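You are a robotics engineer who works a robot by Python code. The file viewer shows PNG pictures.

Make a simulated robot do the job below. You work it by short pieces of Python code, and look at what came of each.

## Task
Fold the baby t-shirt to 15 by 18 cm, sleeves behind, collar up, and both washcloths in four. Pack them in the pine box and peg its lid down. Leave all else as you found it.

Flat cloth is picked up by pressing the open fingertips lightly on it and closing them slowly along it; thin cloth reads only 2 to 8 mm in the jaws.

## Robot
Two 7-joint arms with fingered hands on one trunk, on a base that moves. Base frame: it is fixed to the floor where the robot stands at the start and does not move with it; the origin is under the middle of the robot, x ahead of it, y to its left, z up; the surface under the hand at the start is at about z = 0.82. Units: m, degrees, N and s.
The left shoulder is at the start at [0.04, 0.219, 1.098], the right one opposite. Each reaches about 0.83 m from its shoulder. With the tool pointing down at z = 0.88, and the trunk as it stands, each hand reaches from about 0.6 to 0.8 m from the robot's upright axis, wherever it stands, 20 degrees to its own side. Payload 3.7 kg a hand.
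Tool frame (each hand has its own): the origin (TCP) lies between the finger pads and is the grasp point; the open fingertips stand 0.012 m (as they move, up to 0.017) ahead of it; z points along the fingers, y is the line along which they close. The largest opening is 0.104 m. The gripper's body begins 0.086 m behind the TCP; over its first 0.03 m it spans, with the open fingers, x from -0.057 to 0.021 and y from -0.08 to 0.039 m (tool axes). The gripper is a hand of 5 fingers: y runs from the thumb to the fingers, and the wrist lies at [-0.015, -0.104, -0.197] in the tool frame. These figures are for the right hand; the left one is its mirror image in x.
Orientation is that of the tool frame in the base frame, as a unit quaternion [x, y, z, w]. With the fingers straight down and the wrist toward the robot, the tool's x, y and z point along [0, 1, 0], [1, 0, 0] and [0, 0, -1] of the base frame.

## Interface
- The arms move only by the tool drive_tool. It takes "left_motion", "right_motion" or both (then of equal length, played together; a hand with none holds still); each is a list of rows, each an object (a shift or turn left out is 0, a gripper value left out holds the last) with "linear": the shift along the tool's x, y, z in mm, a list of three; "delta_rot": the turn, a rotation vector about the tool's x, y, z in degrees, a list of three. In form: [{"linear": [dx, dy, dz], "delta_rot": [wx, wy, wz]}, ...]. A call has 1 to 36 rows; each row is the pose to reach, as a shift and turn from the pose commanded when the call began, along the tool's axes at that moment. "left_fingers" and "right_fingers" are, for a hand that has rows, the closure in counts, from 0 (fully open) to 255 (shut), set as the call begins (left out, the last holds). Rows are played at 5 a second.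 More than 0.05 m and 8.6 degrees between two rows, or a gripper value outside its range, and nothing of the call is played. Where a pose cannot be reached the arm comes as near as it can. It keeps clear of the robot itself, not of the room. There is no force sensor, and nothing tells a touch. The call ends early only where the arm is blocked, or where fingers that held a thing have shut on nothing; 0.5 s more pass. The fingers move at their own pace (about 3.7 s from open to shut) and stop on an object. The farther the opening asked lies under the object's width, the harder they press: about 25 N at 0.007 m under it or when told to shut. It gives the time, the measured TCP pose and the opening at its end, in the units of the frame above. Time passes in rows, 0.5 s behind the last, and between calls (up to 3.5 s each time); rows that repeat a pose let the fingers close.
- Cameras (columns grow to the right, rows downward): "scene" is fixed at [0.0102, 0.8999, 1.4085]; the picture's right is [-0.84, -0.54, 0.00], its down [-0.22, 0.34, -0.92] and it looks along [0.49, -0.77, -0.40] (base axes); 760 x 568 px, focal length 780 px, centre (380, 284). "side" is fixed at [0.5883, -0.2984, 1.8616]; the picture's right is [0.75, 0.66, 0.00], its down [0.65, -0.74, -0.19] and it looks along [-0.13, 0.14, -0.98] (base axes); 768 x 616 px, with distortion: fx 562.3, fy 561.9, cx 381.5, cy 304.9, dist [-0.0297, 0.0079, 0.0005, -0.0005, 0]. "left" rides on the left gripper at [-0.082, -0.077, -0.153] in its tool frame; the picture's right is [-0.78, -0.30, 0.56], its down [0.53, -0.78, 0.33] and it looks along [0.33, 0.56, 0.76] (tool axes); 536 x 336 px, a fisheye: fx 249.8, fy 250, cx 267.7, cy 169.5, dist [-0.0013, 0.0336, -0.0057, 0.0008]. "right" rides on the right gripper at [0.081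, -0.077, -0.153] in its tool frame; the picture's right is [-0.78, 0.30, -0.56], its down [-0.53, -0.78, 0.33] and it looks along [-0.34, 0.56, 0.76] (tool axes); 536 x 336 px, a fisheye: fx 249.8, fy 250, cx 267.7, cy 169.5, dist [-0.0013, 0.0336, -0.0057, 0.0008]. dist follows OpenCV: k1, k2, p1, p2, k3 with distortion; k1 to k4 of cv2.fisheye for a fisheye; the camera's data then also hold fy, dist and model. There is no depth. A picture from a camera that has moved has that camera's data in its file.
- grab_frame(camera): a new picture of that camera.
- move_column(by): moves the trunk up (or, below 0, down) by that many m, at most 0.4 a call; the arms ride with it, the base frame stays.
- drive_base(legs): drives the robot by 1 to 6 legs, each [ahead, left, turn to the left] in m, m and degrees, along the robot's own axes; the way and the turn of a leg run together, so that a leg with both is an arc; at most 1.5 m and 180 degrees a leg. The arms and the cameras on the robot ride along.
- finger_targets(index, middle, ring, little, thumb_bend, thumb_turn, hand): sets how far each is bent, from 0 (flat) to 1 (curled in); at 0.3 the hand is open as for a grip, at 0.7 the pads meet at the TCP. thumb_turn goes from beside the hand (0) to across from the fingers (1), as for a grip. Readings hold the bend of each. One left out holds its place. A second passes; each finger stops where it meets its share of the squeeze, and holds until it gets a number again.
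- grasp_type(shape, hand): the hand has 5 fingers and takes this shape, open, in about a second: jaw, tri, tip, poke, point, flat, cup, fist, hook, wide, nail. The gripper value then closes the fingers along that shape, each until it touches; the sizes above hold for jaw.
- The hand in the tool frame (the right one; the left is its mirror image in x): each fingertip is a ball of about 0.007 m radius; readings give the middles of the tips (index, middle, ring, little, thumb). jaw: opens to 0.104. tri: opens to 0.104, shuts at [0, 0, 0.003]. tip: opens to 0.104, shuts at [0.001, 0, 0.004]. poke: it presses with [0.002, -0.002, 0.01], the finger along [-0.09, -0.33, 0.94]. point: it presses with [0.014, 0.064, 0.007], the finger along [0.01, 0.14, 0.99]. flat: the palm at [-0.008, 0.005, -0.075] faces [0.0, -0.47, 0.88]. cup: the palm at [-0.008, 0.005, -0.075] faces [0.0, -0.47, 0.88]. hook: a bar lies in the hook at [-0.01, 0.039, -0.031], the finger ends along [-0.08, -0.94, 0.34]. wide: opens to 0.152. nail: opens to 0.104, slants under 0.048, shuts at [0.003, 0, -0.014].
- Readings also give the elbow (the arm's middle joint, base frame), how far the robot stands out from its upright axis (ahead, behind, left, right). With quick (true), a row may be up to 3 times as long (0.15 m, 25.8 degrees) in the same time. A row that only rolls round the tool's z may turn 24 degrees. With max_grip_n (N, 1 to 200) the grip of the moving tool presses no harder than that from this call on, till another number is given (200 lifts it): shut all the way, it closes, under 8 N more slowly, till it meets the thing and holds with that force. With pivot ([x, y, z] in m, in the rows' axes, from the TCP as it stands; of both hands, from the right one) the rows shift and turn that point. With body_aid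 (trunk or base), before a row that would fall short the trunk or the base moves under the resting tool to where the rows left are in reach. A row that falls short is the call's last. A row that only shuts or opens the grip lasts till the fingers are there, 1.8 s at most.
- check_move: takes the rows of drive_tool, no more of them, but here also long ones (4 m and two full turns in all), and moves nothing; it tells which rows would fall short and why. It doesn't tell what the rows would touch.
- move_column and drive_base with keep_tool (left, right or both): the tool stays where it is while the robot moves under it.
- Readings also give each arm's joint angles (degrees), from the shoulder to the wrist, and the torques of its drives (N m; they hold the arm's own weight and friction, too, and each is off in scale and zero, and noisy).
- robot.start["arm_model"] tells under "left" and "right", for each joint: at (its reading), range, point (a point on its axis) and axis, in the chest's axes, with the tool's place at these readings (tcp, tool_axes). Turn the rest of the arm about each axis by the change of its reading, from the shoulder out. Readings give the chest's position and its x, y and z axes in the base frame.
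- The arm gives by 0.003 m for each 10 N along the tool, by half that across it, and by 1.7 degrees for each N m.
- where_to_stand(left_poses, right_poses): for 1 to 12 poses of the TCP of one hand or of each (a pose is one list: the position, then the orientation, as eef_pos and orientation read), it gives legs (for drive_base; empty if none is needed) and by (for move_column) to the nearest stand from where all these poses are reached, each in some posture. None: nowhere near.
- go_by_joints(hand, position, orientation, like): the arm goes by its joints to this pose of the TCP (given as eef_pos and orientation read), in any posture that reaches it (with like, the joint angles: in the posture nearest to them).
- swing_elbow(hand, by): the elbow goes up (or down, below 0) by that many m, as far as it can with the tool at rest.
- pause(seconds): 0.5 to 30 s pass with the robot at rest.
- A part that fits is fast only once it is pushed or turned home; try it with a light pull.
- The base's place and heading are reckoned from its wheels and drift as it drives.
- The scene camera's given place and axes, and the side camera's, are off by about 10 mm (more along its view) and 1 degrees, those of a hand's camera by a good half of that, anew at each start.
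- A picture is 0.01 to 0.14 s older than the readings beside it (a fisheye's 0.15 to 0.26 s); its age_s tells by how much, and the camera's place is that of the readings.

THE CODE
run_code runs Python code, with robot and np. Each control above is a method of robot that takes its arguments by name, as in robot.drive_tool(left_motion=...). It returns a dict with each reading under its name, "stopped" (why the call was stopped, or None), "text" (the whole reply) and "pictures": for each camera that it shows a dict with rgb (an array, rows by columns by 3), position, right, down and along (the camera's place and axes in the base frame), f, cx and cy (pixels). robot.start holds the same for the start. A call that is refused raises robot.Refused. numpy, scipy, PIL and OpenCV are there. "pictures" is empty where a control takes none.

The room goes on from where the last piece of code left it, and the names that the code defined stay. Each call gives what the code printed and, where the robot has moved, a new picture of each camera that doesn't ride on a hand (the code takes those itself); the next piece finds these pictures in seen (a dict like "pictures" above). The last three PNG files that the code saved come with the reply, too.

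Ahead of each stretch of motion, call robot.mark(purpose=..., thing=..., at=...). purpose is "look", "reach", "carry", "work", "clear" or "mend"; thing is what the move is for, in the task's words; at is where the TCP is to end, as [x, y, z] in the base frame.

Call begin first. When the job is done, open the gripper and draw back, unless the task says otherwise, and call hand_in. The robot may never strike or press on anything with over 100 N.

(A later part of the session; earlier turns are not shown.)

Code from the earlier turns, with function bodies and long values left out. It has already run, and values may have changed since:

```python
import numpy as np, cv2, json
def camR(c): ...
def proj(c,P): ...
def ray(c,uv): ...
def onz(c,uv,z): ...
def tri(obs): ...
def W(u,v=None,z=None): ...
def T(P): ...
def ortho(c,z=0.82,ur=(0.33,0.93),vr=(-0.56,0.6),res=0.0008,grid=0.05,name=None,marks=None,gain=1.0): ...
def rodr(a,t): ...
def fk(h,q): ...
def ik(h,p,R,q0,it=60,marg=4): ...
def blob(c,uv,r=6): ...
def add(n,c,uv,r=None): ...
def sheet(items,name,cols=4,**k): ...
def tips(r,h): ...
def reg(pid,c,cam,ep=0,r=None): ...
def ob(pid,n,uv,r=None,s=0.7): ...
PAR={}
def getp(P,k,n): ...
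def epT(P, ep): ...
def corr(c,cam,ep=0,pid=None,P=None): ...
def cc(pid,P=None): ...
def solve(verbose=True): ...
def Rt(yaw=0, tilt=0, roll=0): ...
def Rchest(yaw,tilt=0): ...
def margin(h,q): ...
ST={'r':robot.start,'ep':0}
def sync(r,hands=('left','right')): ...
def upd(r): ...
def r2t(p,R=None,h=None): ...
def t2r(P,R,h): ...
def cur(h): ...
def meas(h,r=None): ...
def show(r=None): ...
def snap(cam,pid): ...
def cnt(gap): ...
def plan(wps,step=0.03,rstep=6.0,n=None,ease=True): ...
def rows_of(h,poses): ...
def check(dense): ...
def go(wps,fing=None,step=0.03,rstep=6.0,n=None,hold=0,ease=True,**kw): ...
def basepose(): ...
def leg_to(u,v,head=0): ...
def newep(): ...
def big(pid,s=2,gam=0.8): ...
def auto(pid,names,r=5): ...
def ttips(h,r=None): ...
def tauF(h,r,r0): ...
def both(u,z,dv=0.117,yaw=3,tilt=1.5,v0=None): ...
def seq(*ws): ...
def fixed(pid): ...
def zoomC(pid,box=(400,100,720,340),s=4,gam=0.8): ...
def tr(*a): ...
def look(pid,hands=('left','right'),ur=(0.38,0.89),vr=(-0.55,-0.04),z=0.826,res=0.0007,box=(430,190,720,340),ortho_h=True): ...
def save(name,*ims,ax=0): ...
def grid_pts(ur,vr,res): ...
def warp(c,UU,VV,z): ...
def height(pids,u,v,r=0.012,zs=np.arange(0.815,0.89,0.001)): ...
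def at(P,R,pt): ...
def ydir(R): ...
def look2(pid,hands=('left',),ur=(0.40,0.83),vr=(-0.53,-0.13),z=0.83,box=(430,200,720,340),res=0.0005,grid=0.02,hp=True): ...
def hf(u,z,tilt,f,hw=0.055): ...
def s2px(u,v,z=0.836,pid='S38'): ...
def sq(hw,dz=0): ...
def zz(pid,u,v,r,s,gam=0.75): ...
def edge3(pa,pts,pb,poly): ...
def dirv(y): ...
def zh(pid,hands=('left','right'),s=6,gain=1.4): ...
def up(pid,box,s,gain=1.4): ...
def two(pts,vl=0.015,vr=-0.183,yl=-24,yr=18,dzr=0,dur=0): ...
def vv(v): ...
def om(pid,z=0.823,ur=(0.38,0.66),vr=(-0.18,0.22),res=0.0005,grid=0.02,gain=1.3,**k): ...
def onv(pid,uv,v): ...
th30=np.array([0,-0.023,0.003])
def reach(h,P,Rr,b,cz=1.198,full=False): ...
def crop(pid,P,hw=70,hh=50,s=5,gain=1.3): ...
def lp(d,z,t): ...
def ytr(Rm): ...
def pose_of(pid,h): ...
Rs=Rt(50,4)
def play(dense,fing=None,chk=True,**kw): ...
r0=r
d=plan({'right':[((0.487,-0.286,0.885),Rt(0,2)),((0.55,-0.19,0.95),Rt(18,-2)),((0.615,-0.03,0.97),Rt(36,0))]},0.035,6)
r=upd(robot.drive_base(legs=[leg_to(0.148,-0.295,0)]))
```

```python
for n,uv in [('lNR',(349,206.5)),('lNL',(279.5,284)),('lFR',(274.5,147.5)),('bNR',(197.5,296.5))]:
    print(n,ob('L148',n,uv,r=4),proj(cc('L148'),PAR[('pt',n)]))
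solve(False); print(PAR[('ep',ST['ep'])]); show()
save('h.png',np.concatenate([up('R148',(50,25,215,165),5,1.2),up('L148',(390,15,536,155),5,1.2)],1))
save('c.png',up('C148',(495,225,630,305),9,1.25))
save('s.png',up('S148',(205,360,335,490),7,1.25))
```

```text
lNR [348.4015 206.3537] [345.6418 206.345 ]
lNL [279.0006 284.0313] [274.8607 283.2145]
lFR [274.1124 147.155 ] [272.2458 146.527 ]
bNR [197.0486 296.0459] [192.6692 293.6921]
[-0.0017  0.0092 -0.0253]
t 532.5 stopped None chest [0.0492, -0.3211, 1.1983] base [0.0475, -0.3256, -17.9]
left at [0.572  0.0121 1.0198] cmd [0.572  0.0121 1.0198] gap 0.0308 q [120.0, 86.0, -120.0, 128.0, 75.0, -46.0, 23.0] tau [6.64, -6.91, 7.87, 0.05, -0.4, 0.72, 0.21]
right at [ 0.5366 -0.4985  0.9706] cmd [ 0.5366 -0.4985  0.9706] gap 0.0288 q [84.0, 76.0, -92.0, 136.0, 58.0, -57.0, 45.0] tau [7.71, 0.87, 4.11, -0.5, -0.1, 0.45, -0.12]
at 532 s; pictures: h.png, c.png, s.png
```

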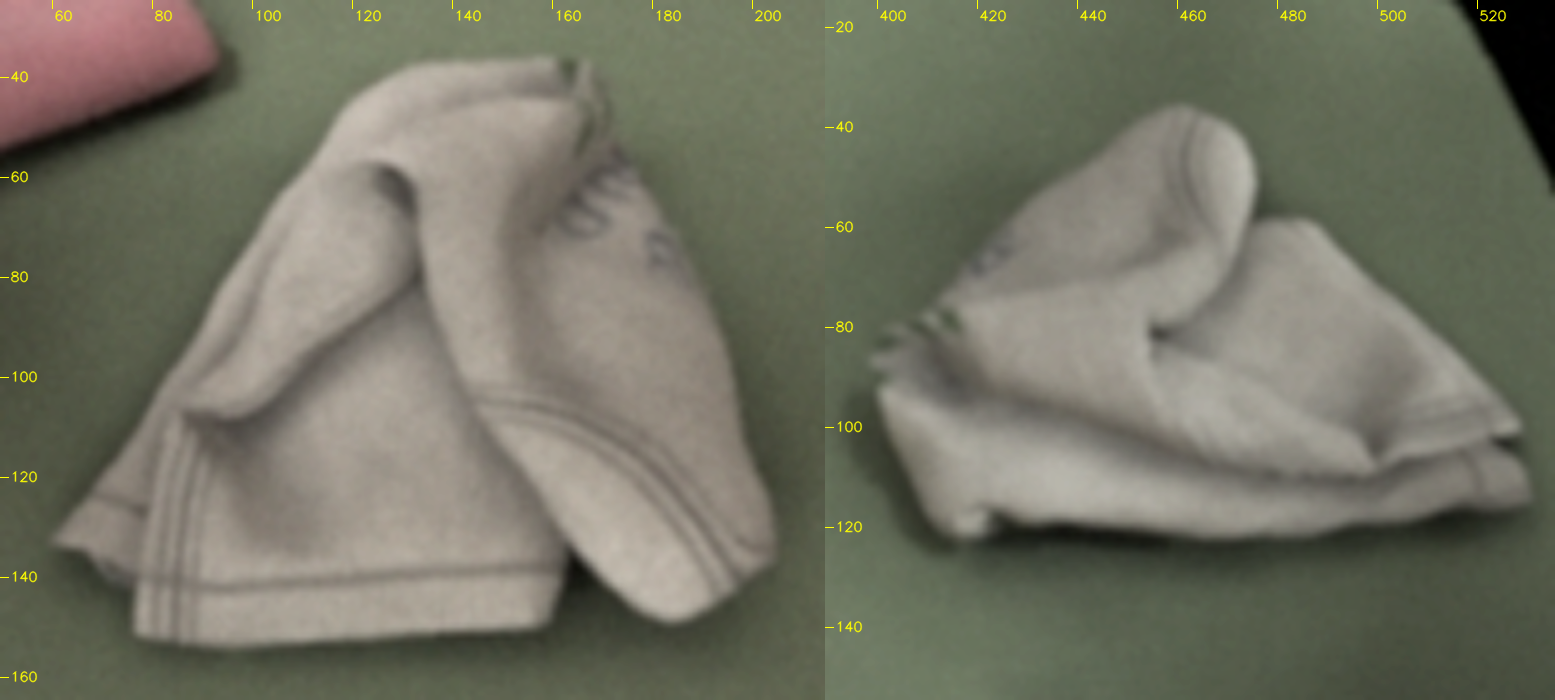

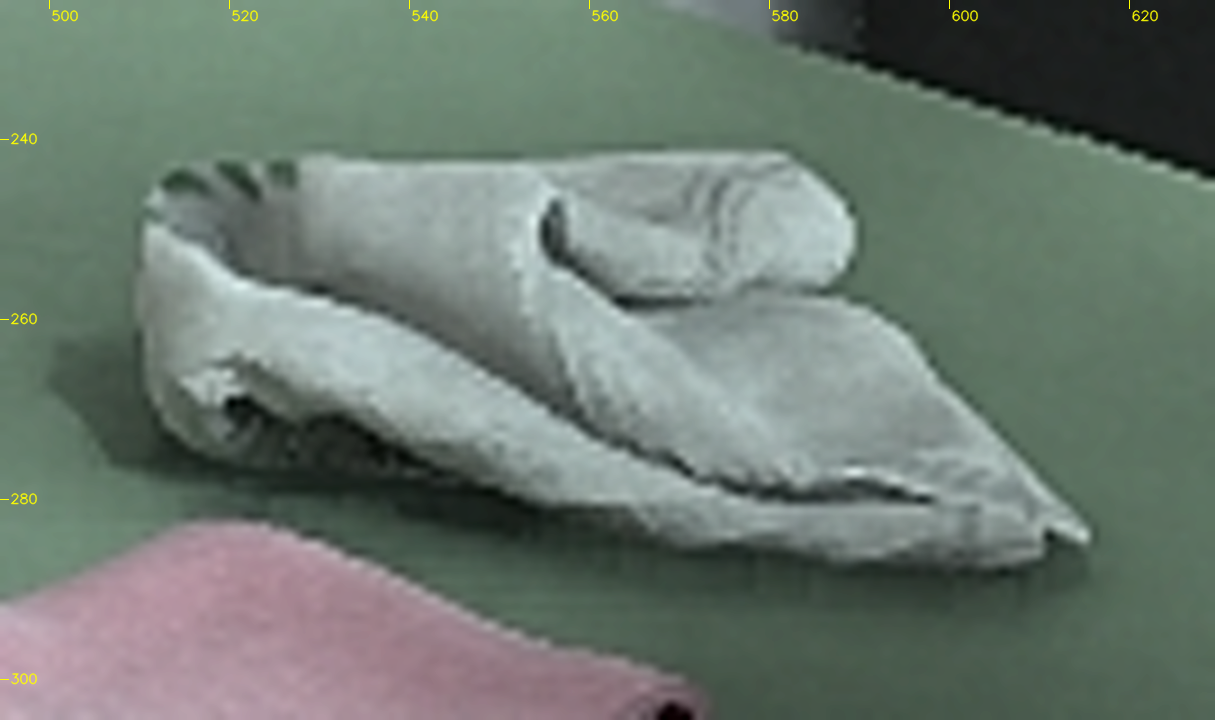

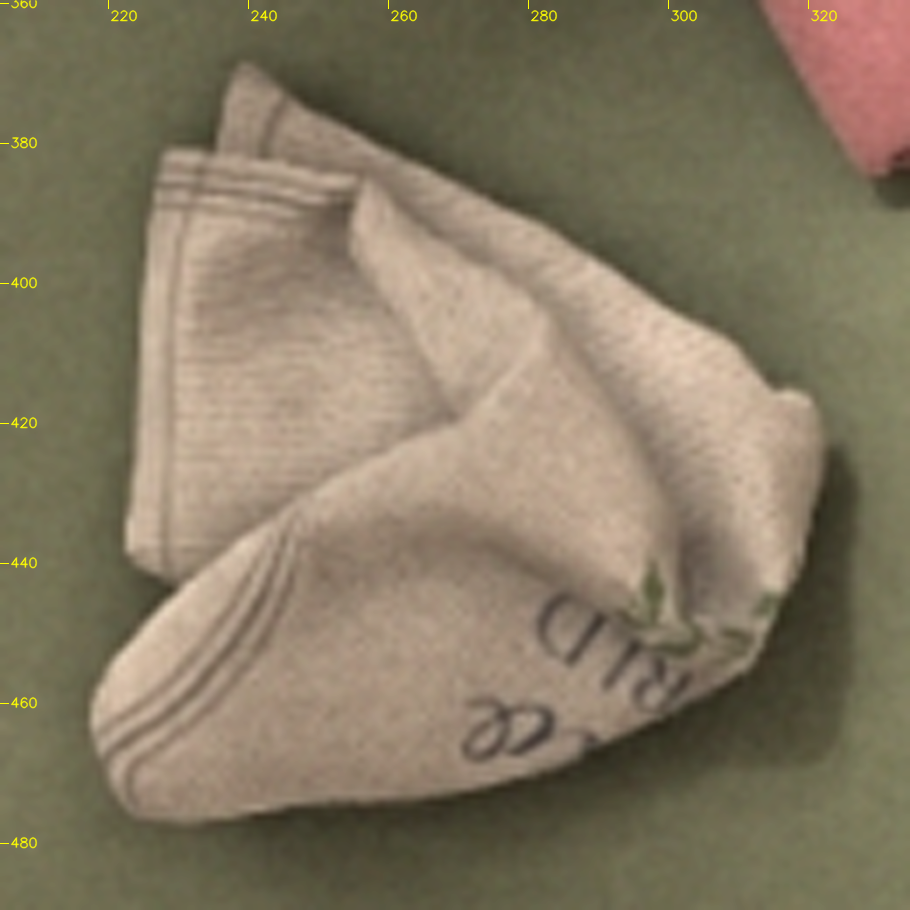

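```python
HR=tr(('S148',(227.5,381)),('R148',(77,152)),('C148',(615.5,284)),('L148',(528.5,101)))
HL=tr(('S148',(239.5,368.5)),('R148',(60,133)),('L148',(531,115)))
SP=tr(('S148',(222.5,438)),('R148',(159,149)),('L148',(487,59)))
KK=tr(('S148',(256,385)),('R148',(86,108)),('L148',(499,108)))
print(np.degrees(np.arctan2(*(SP-HR)[[1,0]])),np.degrees(np.arctan2(*(KK-HR)[[1,0]])))
for yw in (-36,-20,0):
    Rr=Rt(yw,2); P=at((0.479,-0.318,0.86),Rr,th30)[0]
    d=plan({'right':[((0.51,-0.40,0.93),Rt(yw/2+10,0)),(P,Rr),(P-[0,0,0.025],Rr)]},0.035,7)
    print(yw,len(d['right']),check(d)[:200],reach('right',P,Rr,(0.148,-0.295,0),full=True))
```

```text
[ 0.4696 -0.3198  0.8271] [[1.1, -0.8], [1.7, 0.6], [0.4, -0.6], [0.4, 0.3]]
[ 0.4605 -0.29    0.8362] [[0.1, -0.8], [0.6, 0.4], [-0.5, -0.4]]
[ 0.5571 -0.3722  0.8349] [[-0.1, -0.5], [-0.0, 0.5], [-0.7, -0.2]]
[ 0.5041 -0.2768  0.8402] [[0.2, 0.3], [0.8, -0.5], [1.1, 0.5]]
-30.92028912718211 51.26072636862018
-36 12 every row is in reach
right fingertips at the last pose, as now bent (base frame): [[0.381, -0.496, 0.833], [0.367, -0.506, 0.833], [0.354, -0.516, 0.836], [0.342, -0.526, 0.85], [0.35, -0.463, 0.833] (array([  83.,    7., -114.,  119.,   54., -107.,  152.]), 0.0, array([ 0.505, -0.535,  1.152]))
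-20 10 every row is in reach
right fingertips at the last pose, as now bent (base frame): [[0.389, -0.486, 0.834], [0.378, -0.499, 0.833], [0.368, -0.513, 0.836], [0.359, -0.525, 0.85], [0.349, -0.463, 0.833 (array([  77.,   13., -110.,  124.,   39., -106.,  134.]), 0.0, array([ 0.495, -0.568,  1.124]))
0 10 every row is in reach
right fingertips at the last pose, as now bent (base frame): [[0.394, -0.471, 0.834], [0.389, -0.487, 0.834], [0.384, -0.504, 0.837], [0.38, -0.518, 0.851], [0.35, -0.463, 0.833] (array([  67.,   22., -102.,  128.,   24., -100.,  106.]), 0.0001, array([ 0.468, -0.615,  1.079]))
at 532 s; pictures: scene, side
```

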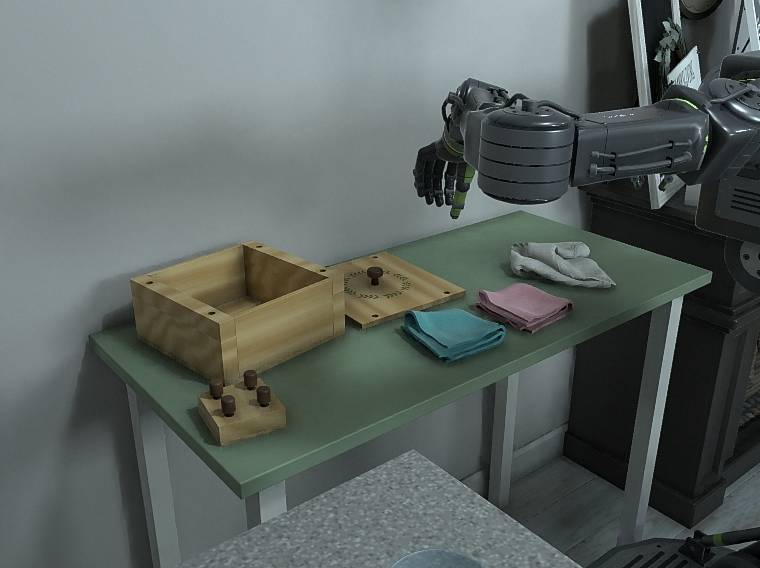

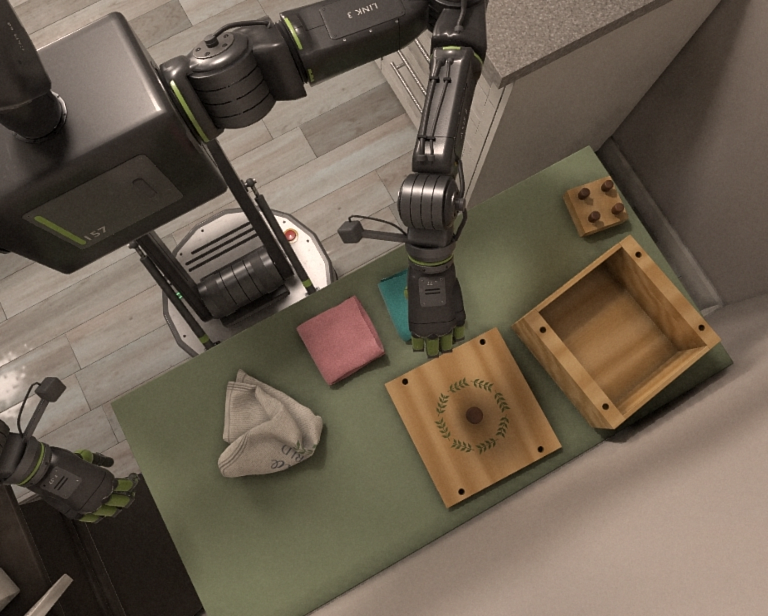

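```python
Rr=Rt(-27,2); Pr=at((0.4722,-0.3125,0.8292),Rr,th30)[0]; print(Pr)
d=plan({'right':[((0.51,-0.39,0.925),Rt(-5,0)),(Pr+[0,0,0.035],Rr),(Pr+[0,0,0.012],Rr)]},0.035,7)
robot.mark(purpose='mend',thing='baby t-shirt (right hem corner)',at=W(*Pr).tolist())
r=play(d,{'right':cnt(0.03)}); show(r); print(ttips('right'),T(np.array(r['right_elbow'])))
snap('right','R149'); snap('left','L149'); snap('scene','C149')
save('h.png',np.concatenate([up('R149',(190,130,350,300),5,1.2),up('L149',(440,30,536,150),7,1.2)[:850]],1) if False else up('R149',(190,130,350,300),5,1.2),up('L149',(440,30,536,150),7,1.2),ax=1)
```

```text
[ 0.4926 -0.3229  0.833 ]
t 535.0 stopped None chest [0.0489, -0.3226, 1.1984] base [0.0473, -0.326, -17.9]
left at [0.5717 0.0098 1.0208] cmd [0.572  0.0121 1.0198] gap 0.0308 q [120.0, 86.0, -120.0, 128.0, 75.0, -47.0, 24.0] tau [5.88, -5.93, 7.29, -0.48, -0.26, 0.79, 0.11]
right at [ 0.4922 -0.3243  0.8443] cmd [ 0.4926 -0.3229  0.845 ] gap 0.0288 q [72.0, 14.0, -110.0, 122.0, 37.0, -110.0, 138.0] tau [11.65, -0.71, 3.97, 1.59, -0.24, -0.65, -0.09]
[[ 0.5151 -0.3299  0.8411]
 [ 0.5068 -0.3444  0.8408]
 [ 0.4997 -0.3596  0.8442]
 [ 0.4946 -0.3727  0.8582]
 [ 0.4718 -0.313   0.8403]] [ 0.496  -0.5579  1.099 ]
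at 535 s; pictures: scene, side, h.png
```

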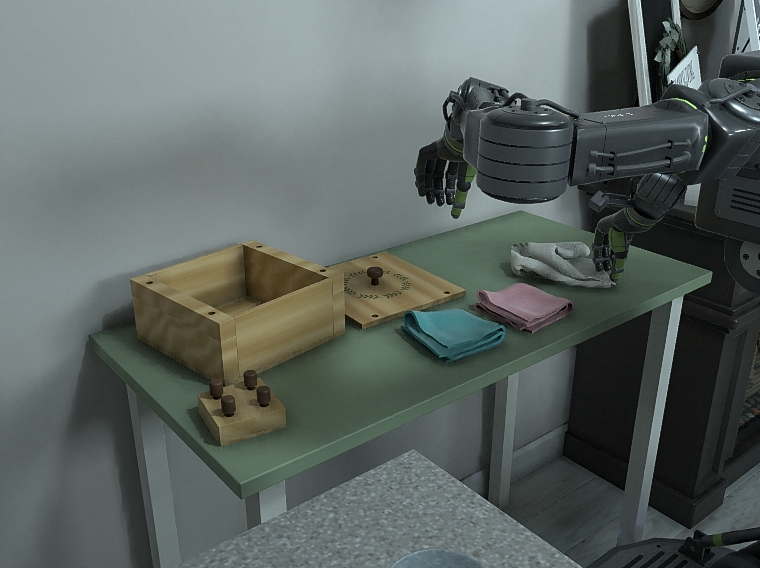

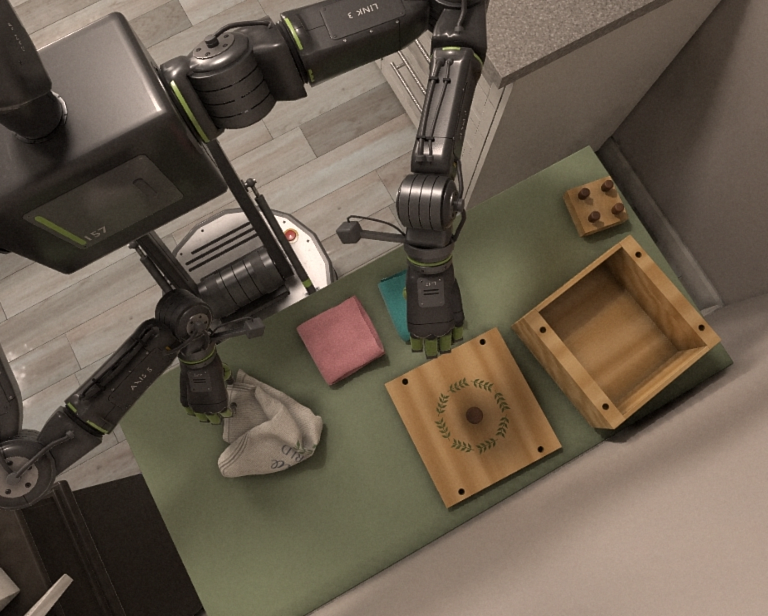

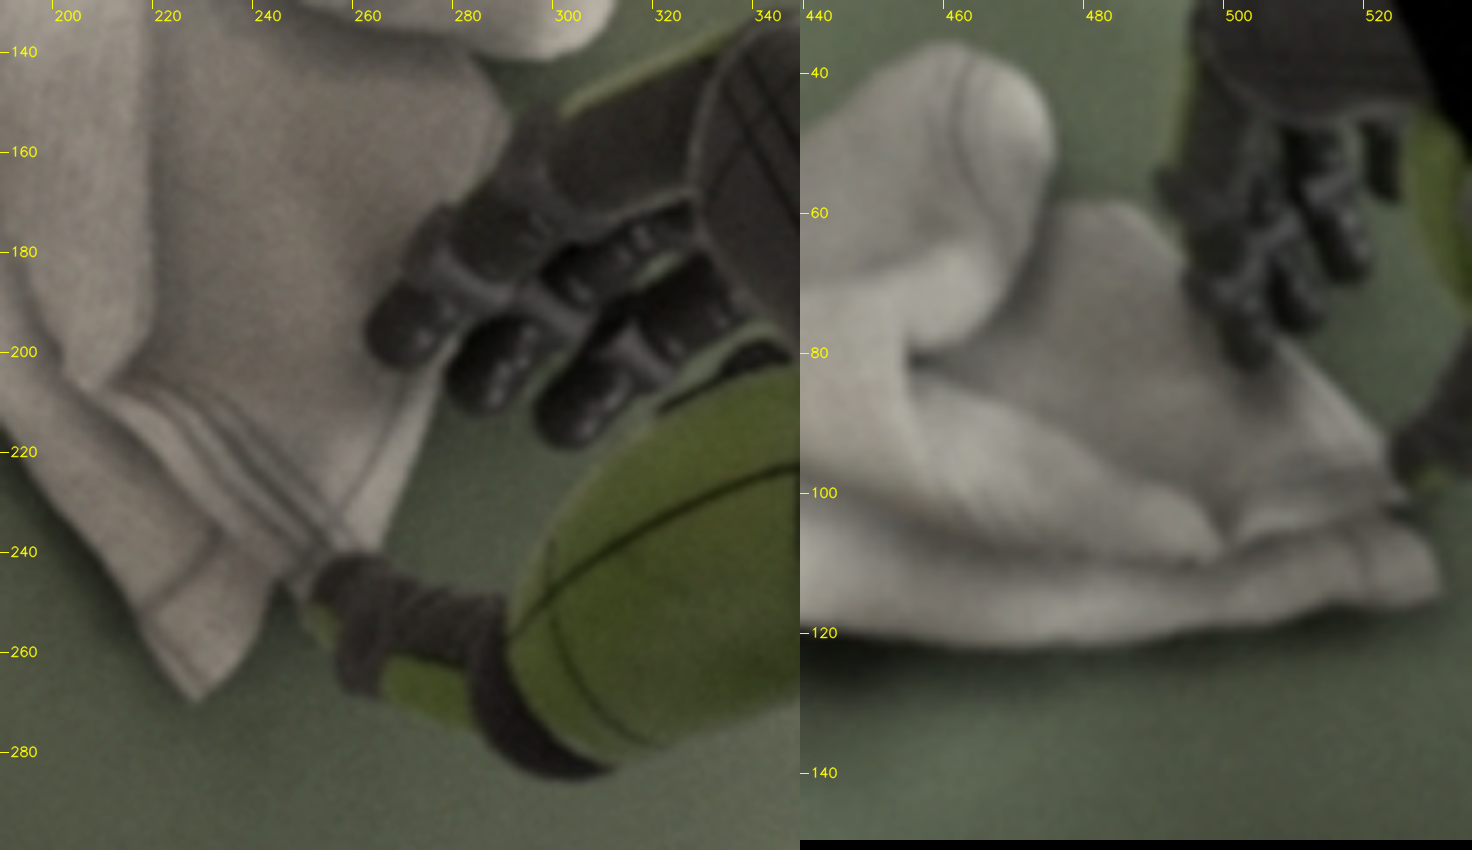

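```python
Pr2=Pr+[0.002,-0.001,-0.0012]
r=go({'right':[(Pr2,Rr)]},n=3); print(meas('right'),ttips('right')[[0,1,4]])
r=play({'right':[(Pr2,Rr)]*7},{'right':255}); print(meas('right'),r['right_finger_gap'])
r=go({'right':[(Pr2+[0.002,-0.006,0.04],Rt(-22,2))]},step=0.01); show(r)
snap('right','R150'); snap('left','L150'); snap('scene','C150')
save('h.png',up('R150',(170,130,350,320),4,1.3),up('L150',(440,20,536,140),7,1.3),ax=1)
```

```text
[ 0.4946 -0.3252  0.8345] [[ 0.5175 -0.3308  0.8314]
 [ 0.5092 -0.3452  0.8311]
 [ 0.4742 -0.3139  0.8304]]
[ 0.4946 -0.3245  0.8351] 0.0
t 541.0 stopped None chest [0.0489, -0.3228, 1.1983] base [0.0473, -0.326, -17.9]
left at [0.5717 0.01   1.0208] cmd [0.572  0.0121 1.0198] gap 0.0308 q [120.0, 86.0, -120.0, 128.0, 75.0, -47.0, 24.0] tau [6.23, -6.68, 7.39, -0.48, -0.31, 0.79, 0.14]
right at [ 0.4959 -0.3316  0.8718] cmd [ 0.4966 -0.3299  0.8718] gap 0.0 q [80.0, 16.0, -112.0, 127.0, 41.0, -106.0, 137.0] tau [12.85, -0.34, 3.51, 1.05, -0.4, -0.5, -0.11]
at 541 s; pictures: scene, side, h.png
```

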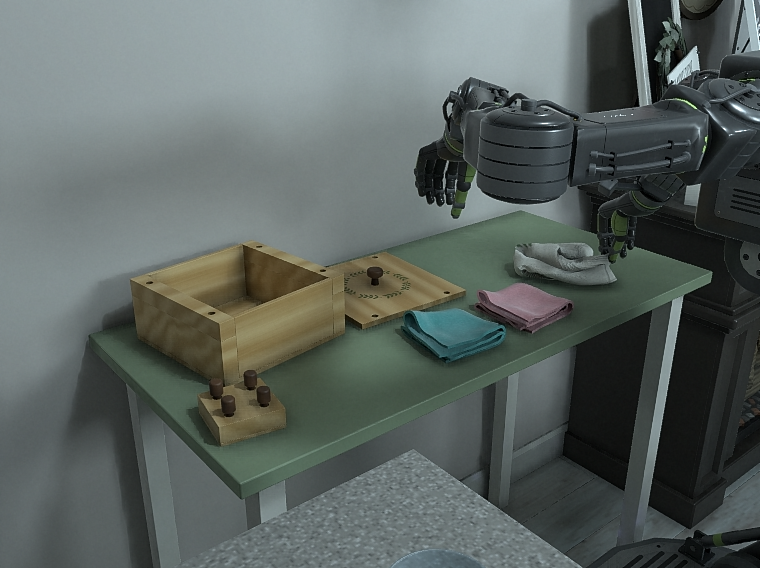

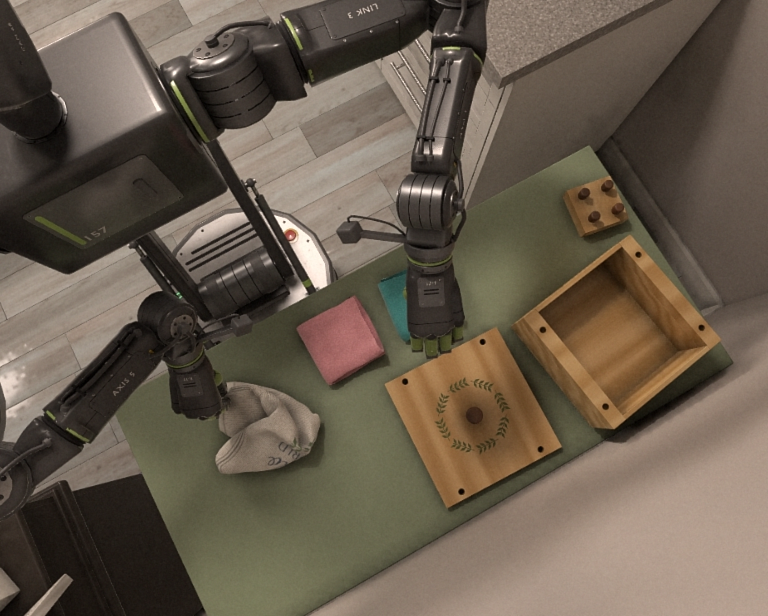

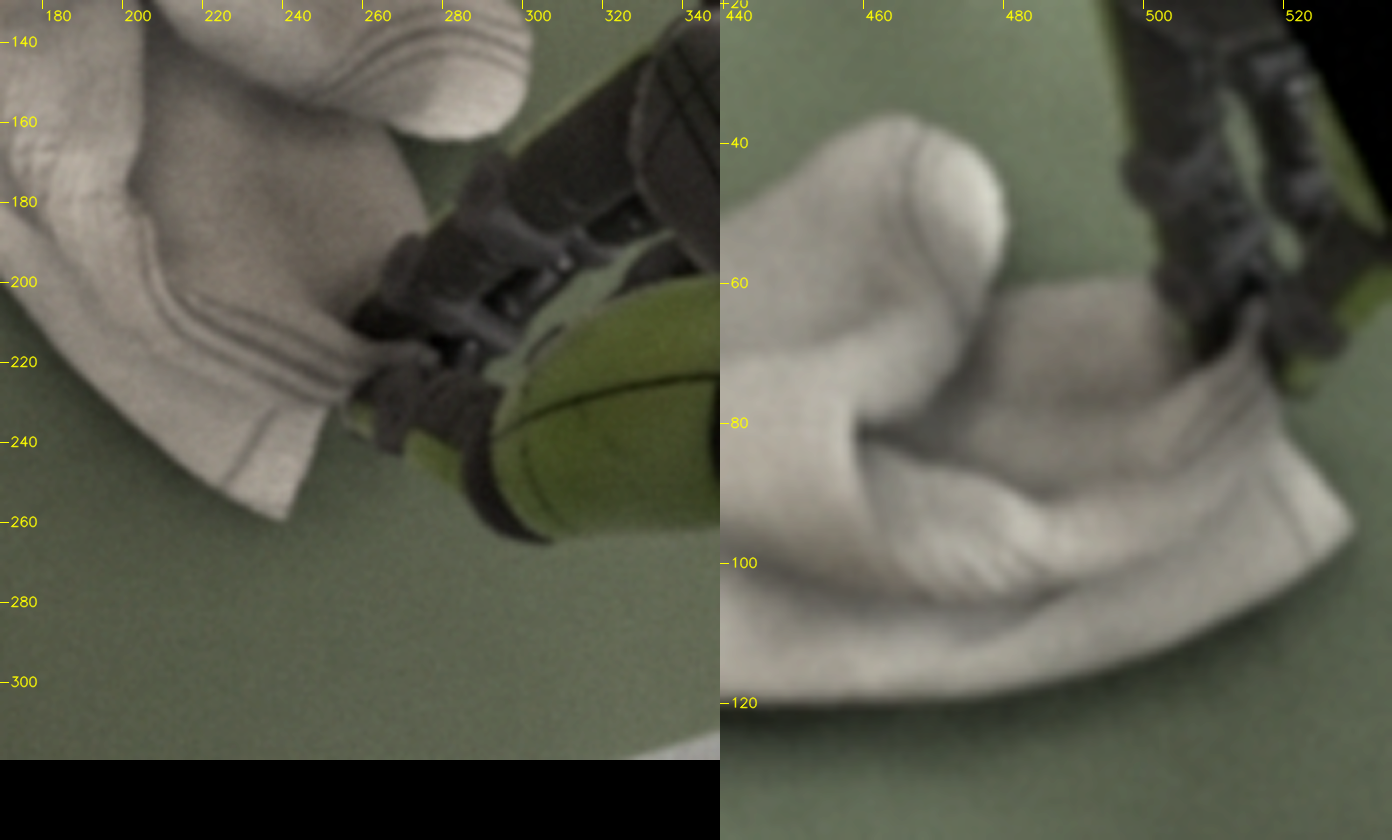

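```python
Pd=np.array([0.4935,-0.3265,0.842])
d=plan({'right':[(Pd,Rt(-20,2))]},0.012,6); d['right']+= [d['right'][-1]]*0
r=play(d)
r=play({'right':[(Pd,Rt(-20,2))]*6+[(Pd+[0,0,0.004],Rt(-20,2)),(Pd+[0,0,0.008],Rt(-20,2))]},{'right':cnt(0.028)}); show(r); print(ttips('right'))
snap('right','R151'); snap('left','L151'); snap('scene','C151'); snap('side','S151')
save('h.png',up('R151',(170,130,350,320),4,1.3),up('L151',(440,20,536,140),7,1.3),ax=1)
```

```text
t 546.7 stopped None chest [0.0488, -0.3228, 1.1983] base [0.0473, -0.326, -17.9]
left at [0.5717 0.01   1.0208] cmd [0.572  0.0121 1.0198] gap 0.0308 q [120.0, 86.0, -120.0, 128.0, 75.0, -47.0, 24.0] tau [5.72, -6.54, 7.44, -0.35, -0.29, 0.78, 0.11]
right at [ 0.4935 -0.3278  0.8498] cmd [ 0.4935 -0.3265  0.85  ] gap 0.0267 q [77.0, 16.0, -114.0, 125.0, 36.0, -104.0, 136.0] tau [12.66, -1.15, 3.58, 0.72, -0.24, -0.59, -0.12]
[[ 0.5155 -0.329   0.8461]
 [ 0.5092 -0.3459  0.8466]
 [ 0.5038 -0.3618  0.8496]
 [ 0.5004 -0.3759  0.8629]
 [ 0.4731 -0.3202  0.8464]]
at 547 s; pictures: scene, side, h.png
```

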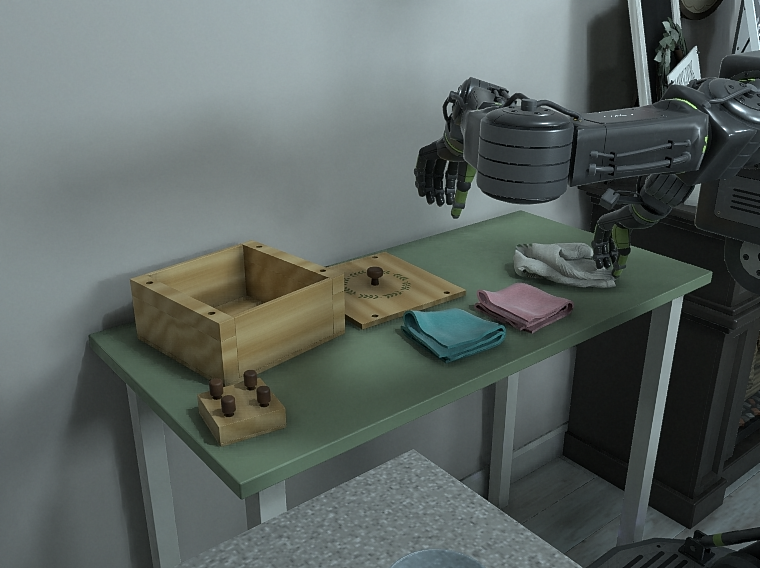

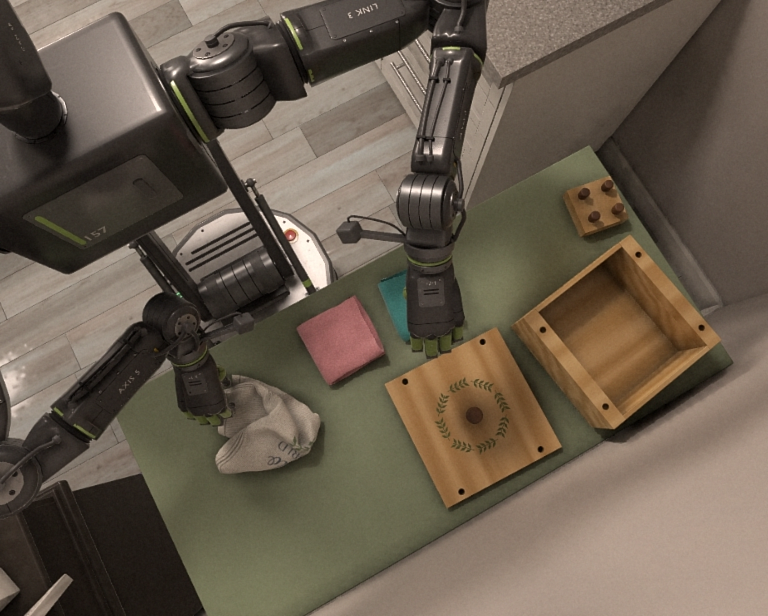

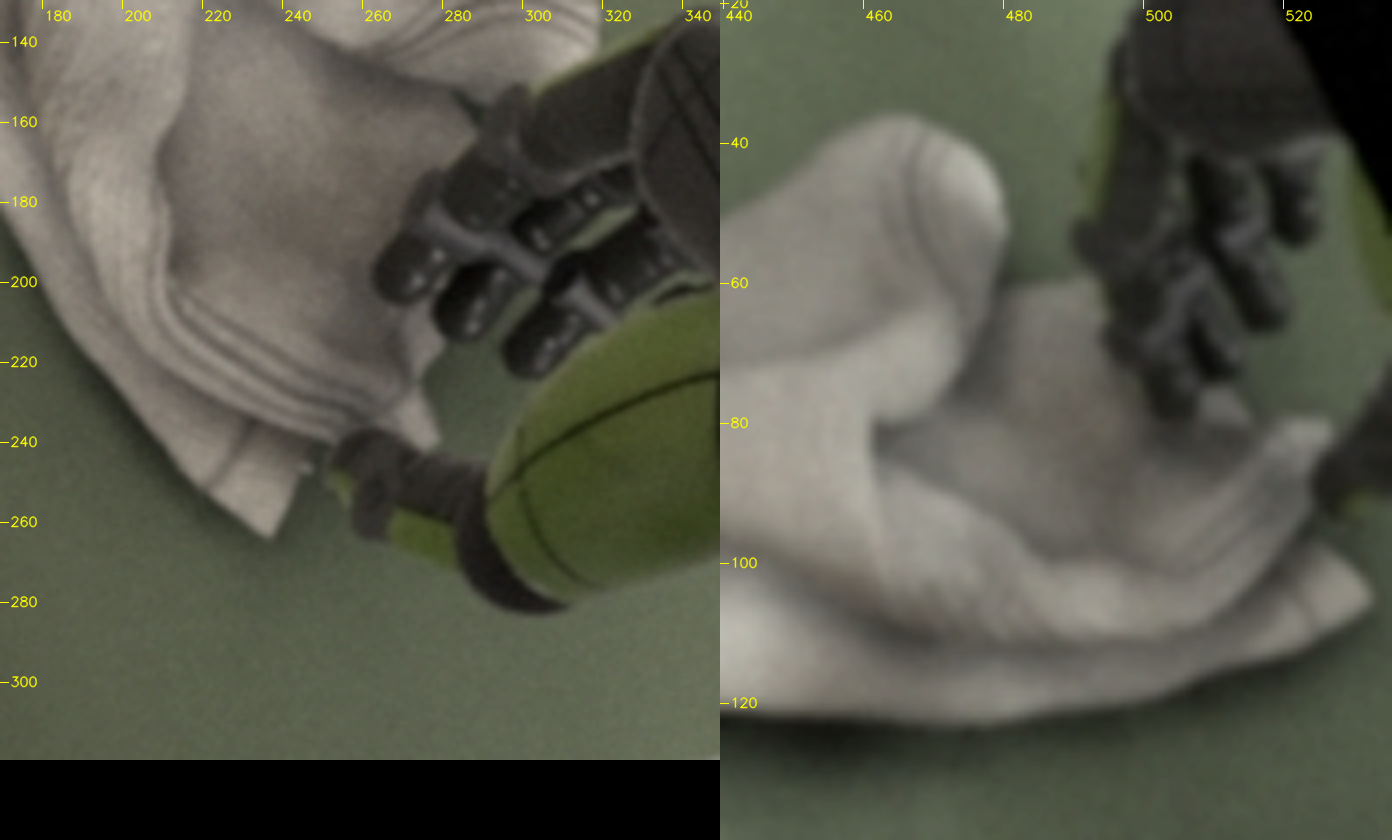

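```python
tr(('R151',(279,240)),('L151',(526,80.5)))
tr(('R151',(273,225)),('L151',(518,82)))
tr(('R151',(237,263)),('L151',(532,105)))
save('c.png',up('C151',(570,235,640,300),12,1.3)); save('h.png',up('R151',(230,190,320,280),10,1.5))
```

```text
[ 0.4793 -0.3325  0.8539] [[0.9, -1.6], [0.7, 0.8]]
[ 0.4914 -0.332   0.8469] [[0.4, -0.5], [0.2, 0.3]]
[ 0.4612 -0.3012  0.8455] [[0.2, -0.9], [0.4, 0.3]]
at 547 s; pictures: c.png, h.png
```

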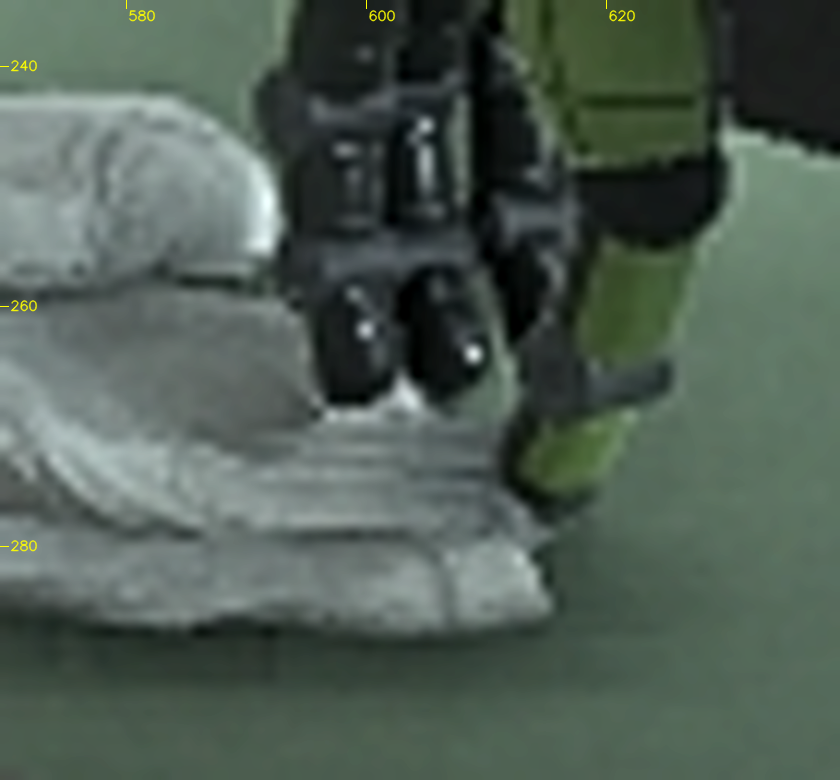

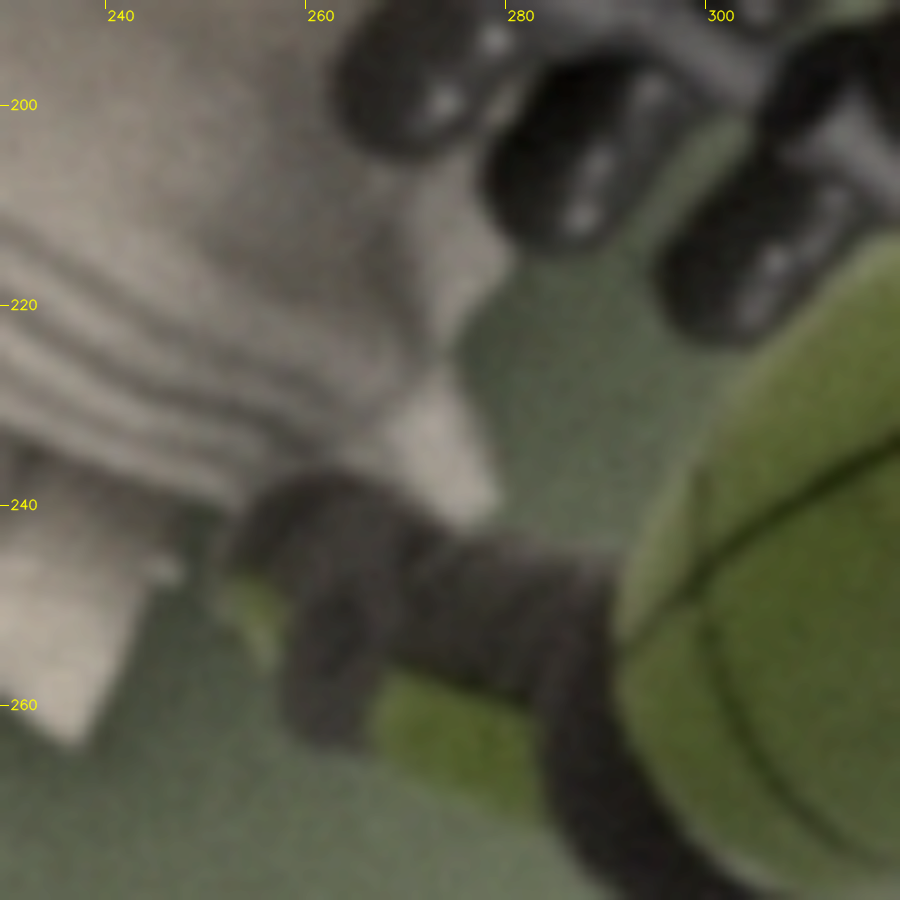

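```python
R2=Rt(-20,2); P0=cur('right')[0]; y2=T(R2[:,1]); x2=T(R2[:,0])
P1=P0-0.009*y2-0.003*x2+[0,0,0.0015]
rows=[(P0+(P1-P0)*min(1,(i+1)/4),R2) for i in range(7)]
r=play({'right':rows},{'right':255})
r=go({'right':[(P1+[0.005,-0.03,0.035],Rt(-8,2))]},step=0.01); show(r)
snap('right','R152'); snap('left','L152'); snap('scene','C152')
save('h.png',up('R152',(150,120,330,310),4,1.3),up('L152',(440,10,536,130),7,1.3),ax=1)
```

```text
t 550.6 stopped None chest [0.0487, -0.3231, 1.1979] base [0.0473, -0.326, -17.9]
left at [0.5716 0.0101 1.0207] cmd [0.572  0.0121 1.0198] gap 0.0308 q [120.0, 86.0, -120.0, 128.0, 75.0, -47.0, 23.0] tau [5.96, -6.06, 7.37, -0.41, -0.32, 0.72, 0.19]
right at [ 0.489  -0.3579  0.8861] cmd [ 0.489  -0.3562  0.8862] gap 0.0 q [85.0, 25.0, -116.0, 137.0, 34.0, -97.0, 127.0] tau [11.77, -0.51, 3.25, 0.96, -0.39, -0.59, -0.01]
at 551 s; pictures: scene, side, h.png
```

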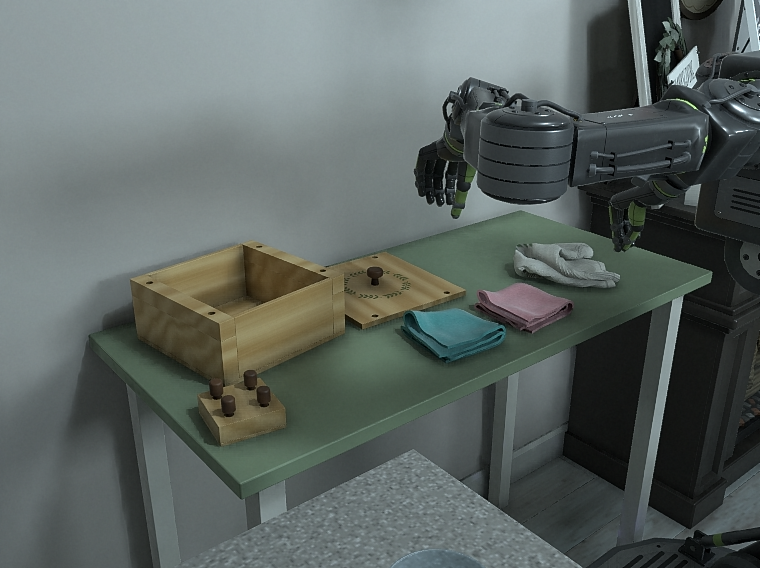

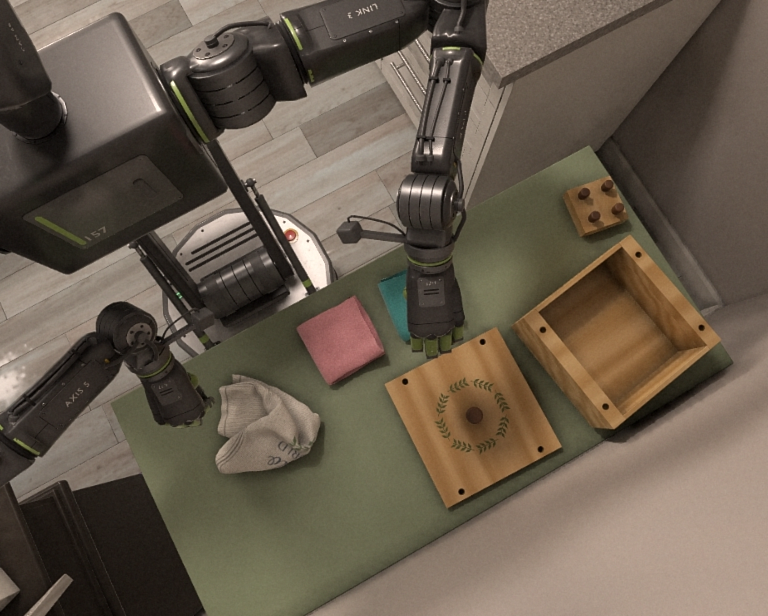

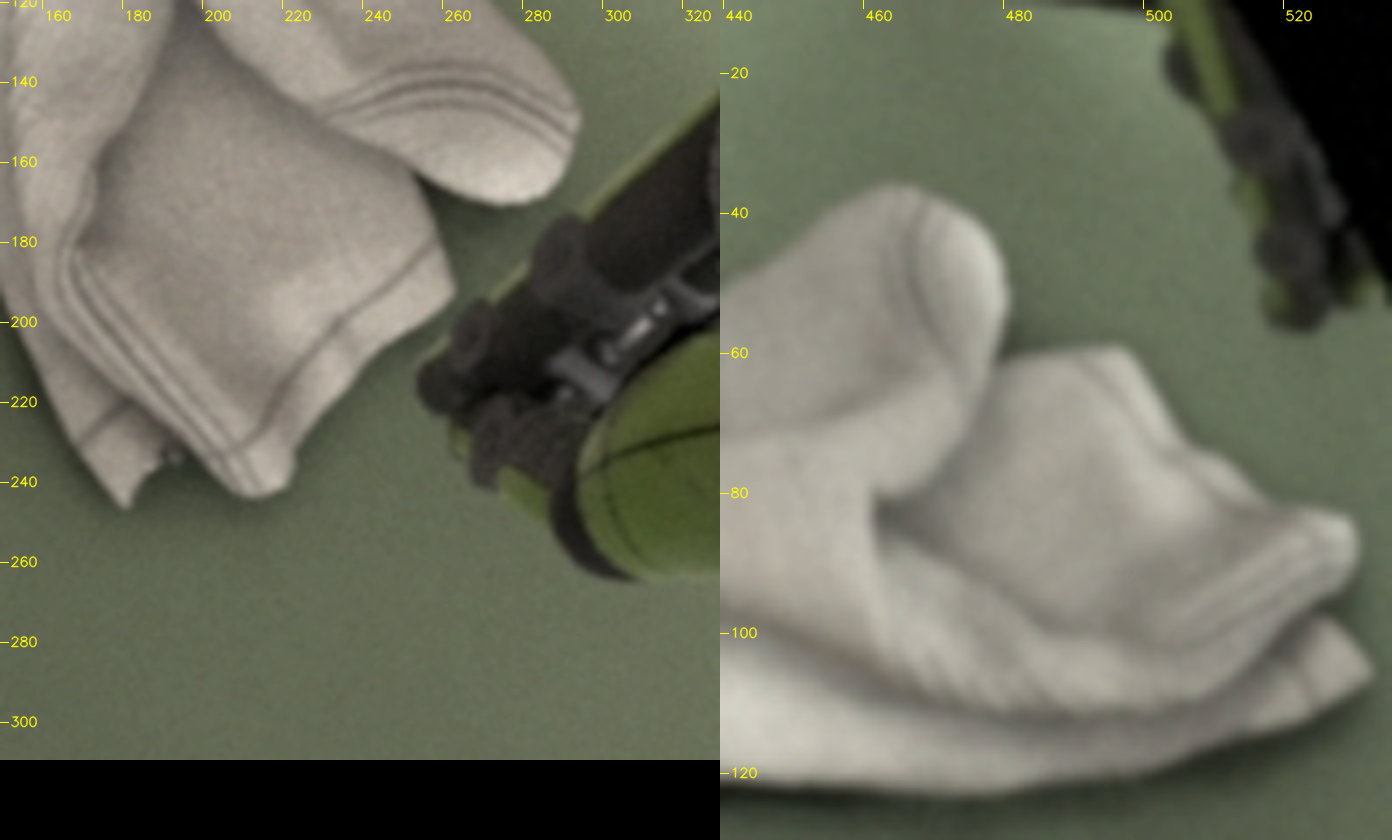

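```python
snap('side','S152')
save('c.png',up('C152',(570,235,640,300),11,1.3),up('S152',(205,360,275,425),11,1.4),ax=1)
save('h.png',up('R152',(160,170,280,260),10,1.3))
save('a.png',*[om(k,z=0.835,ur=(0.43,0.58),vr=(-0.40,-0.25),res=0.0003,grid=0.01,gain=1.4) for k in ('S152','R152','L152')],ax=1)
```

```text
at 551 s; pictures: c.png, h.png, a.png
```

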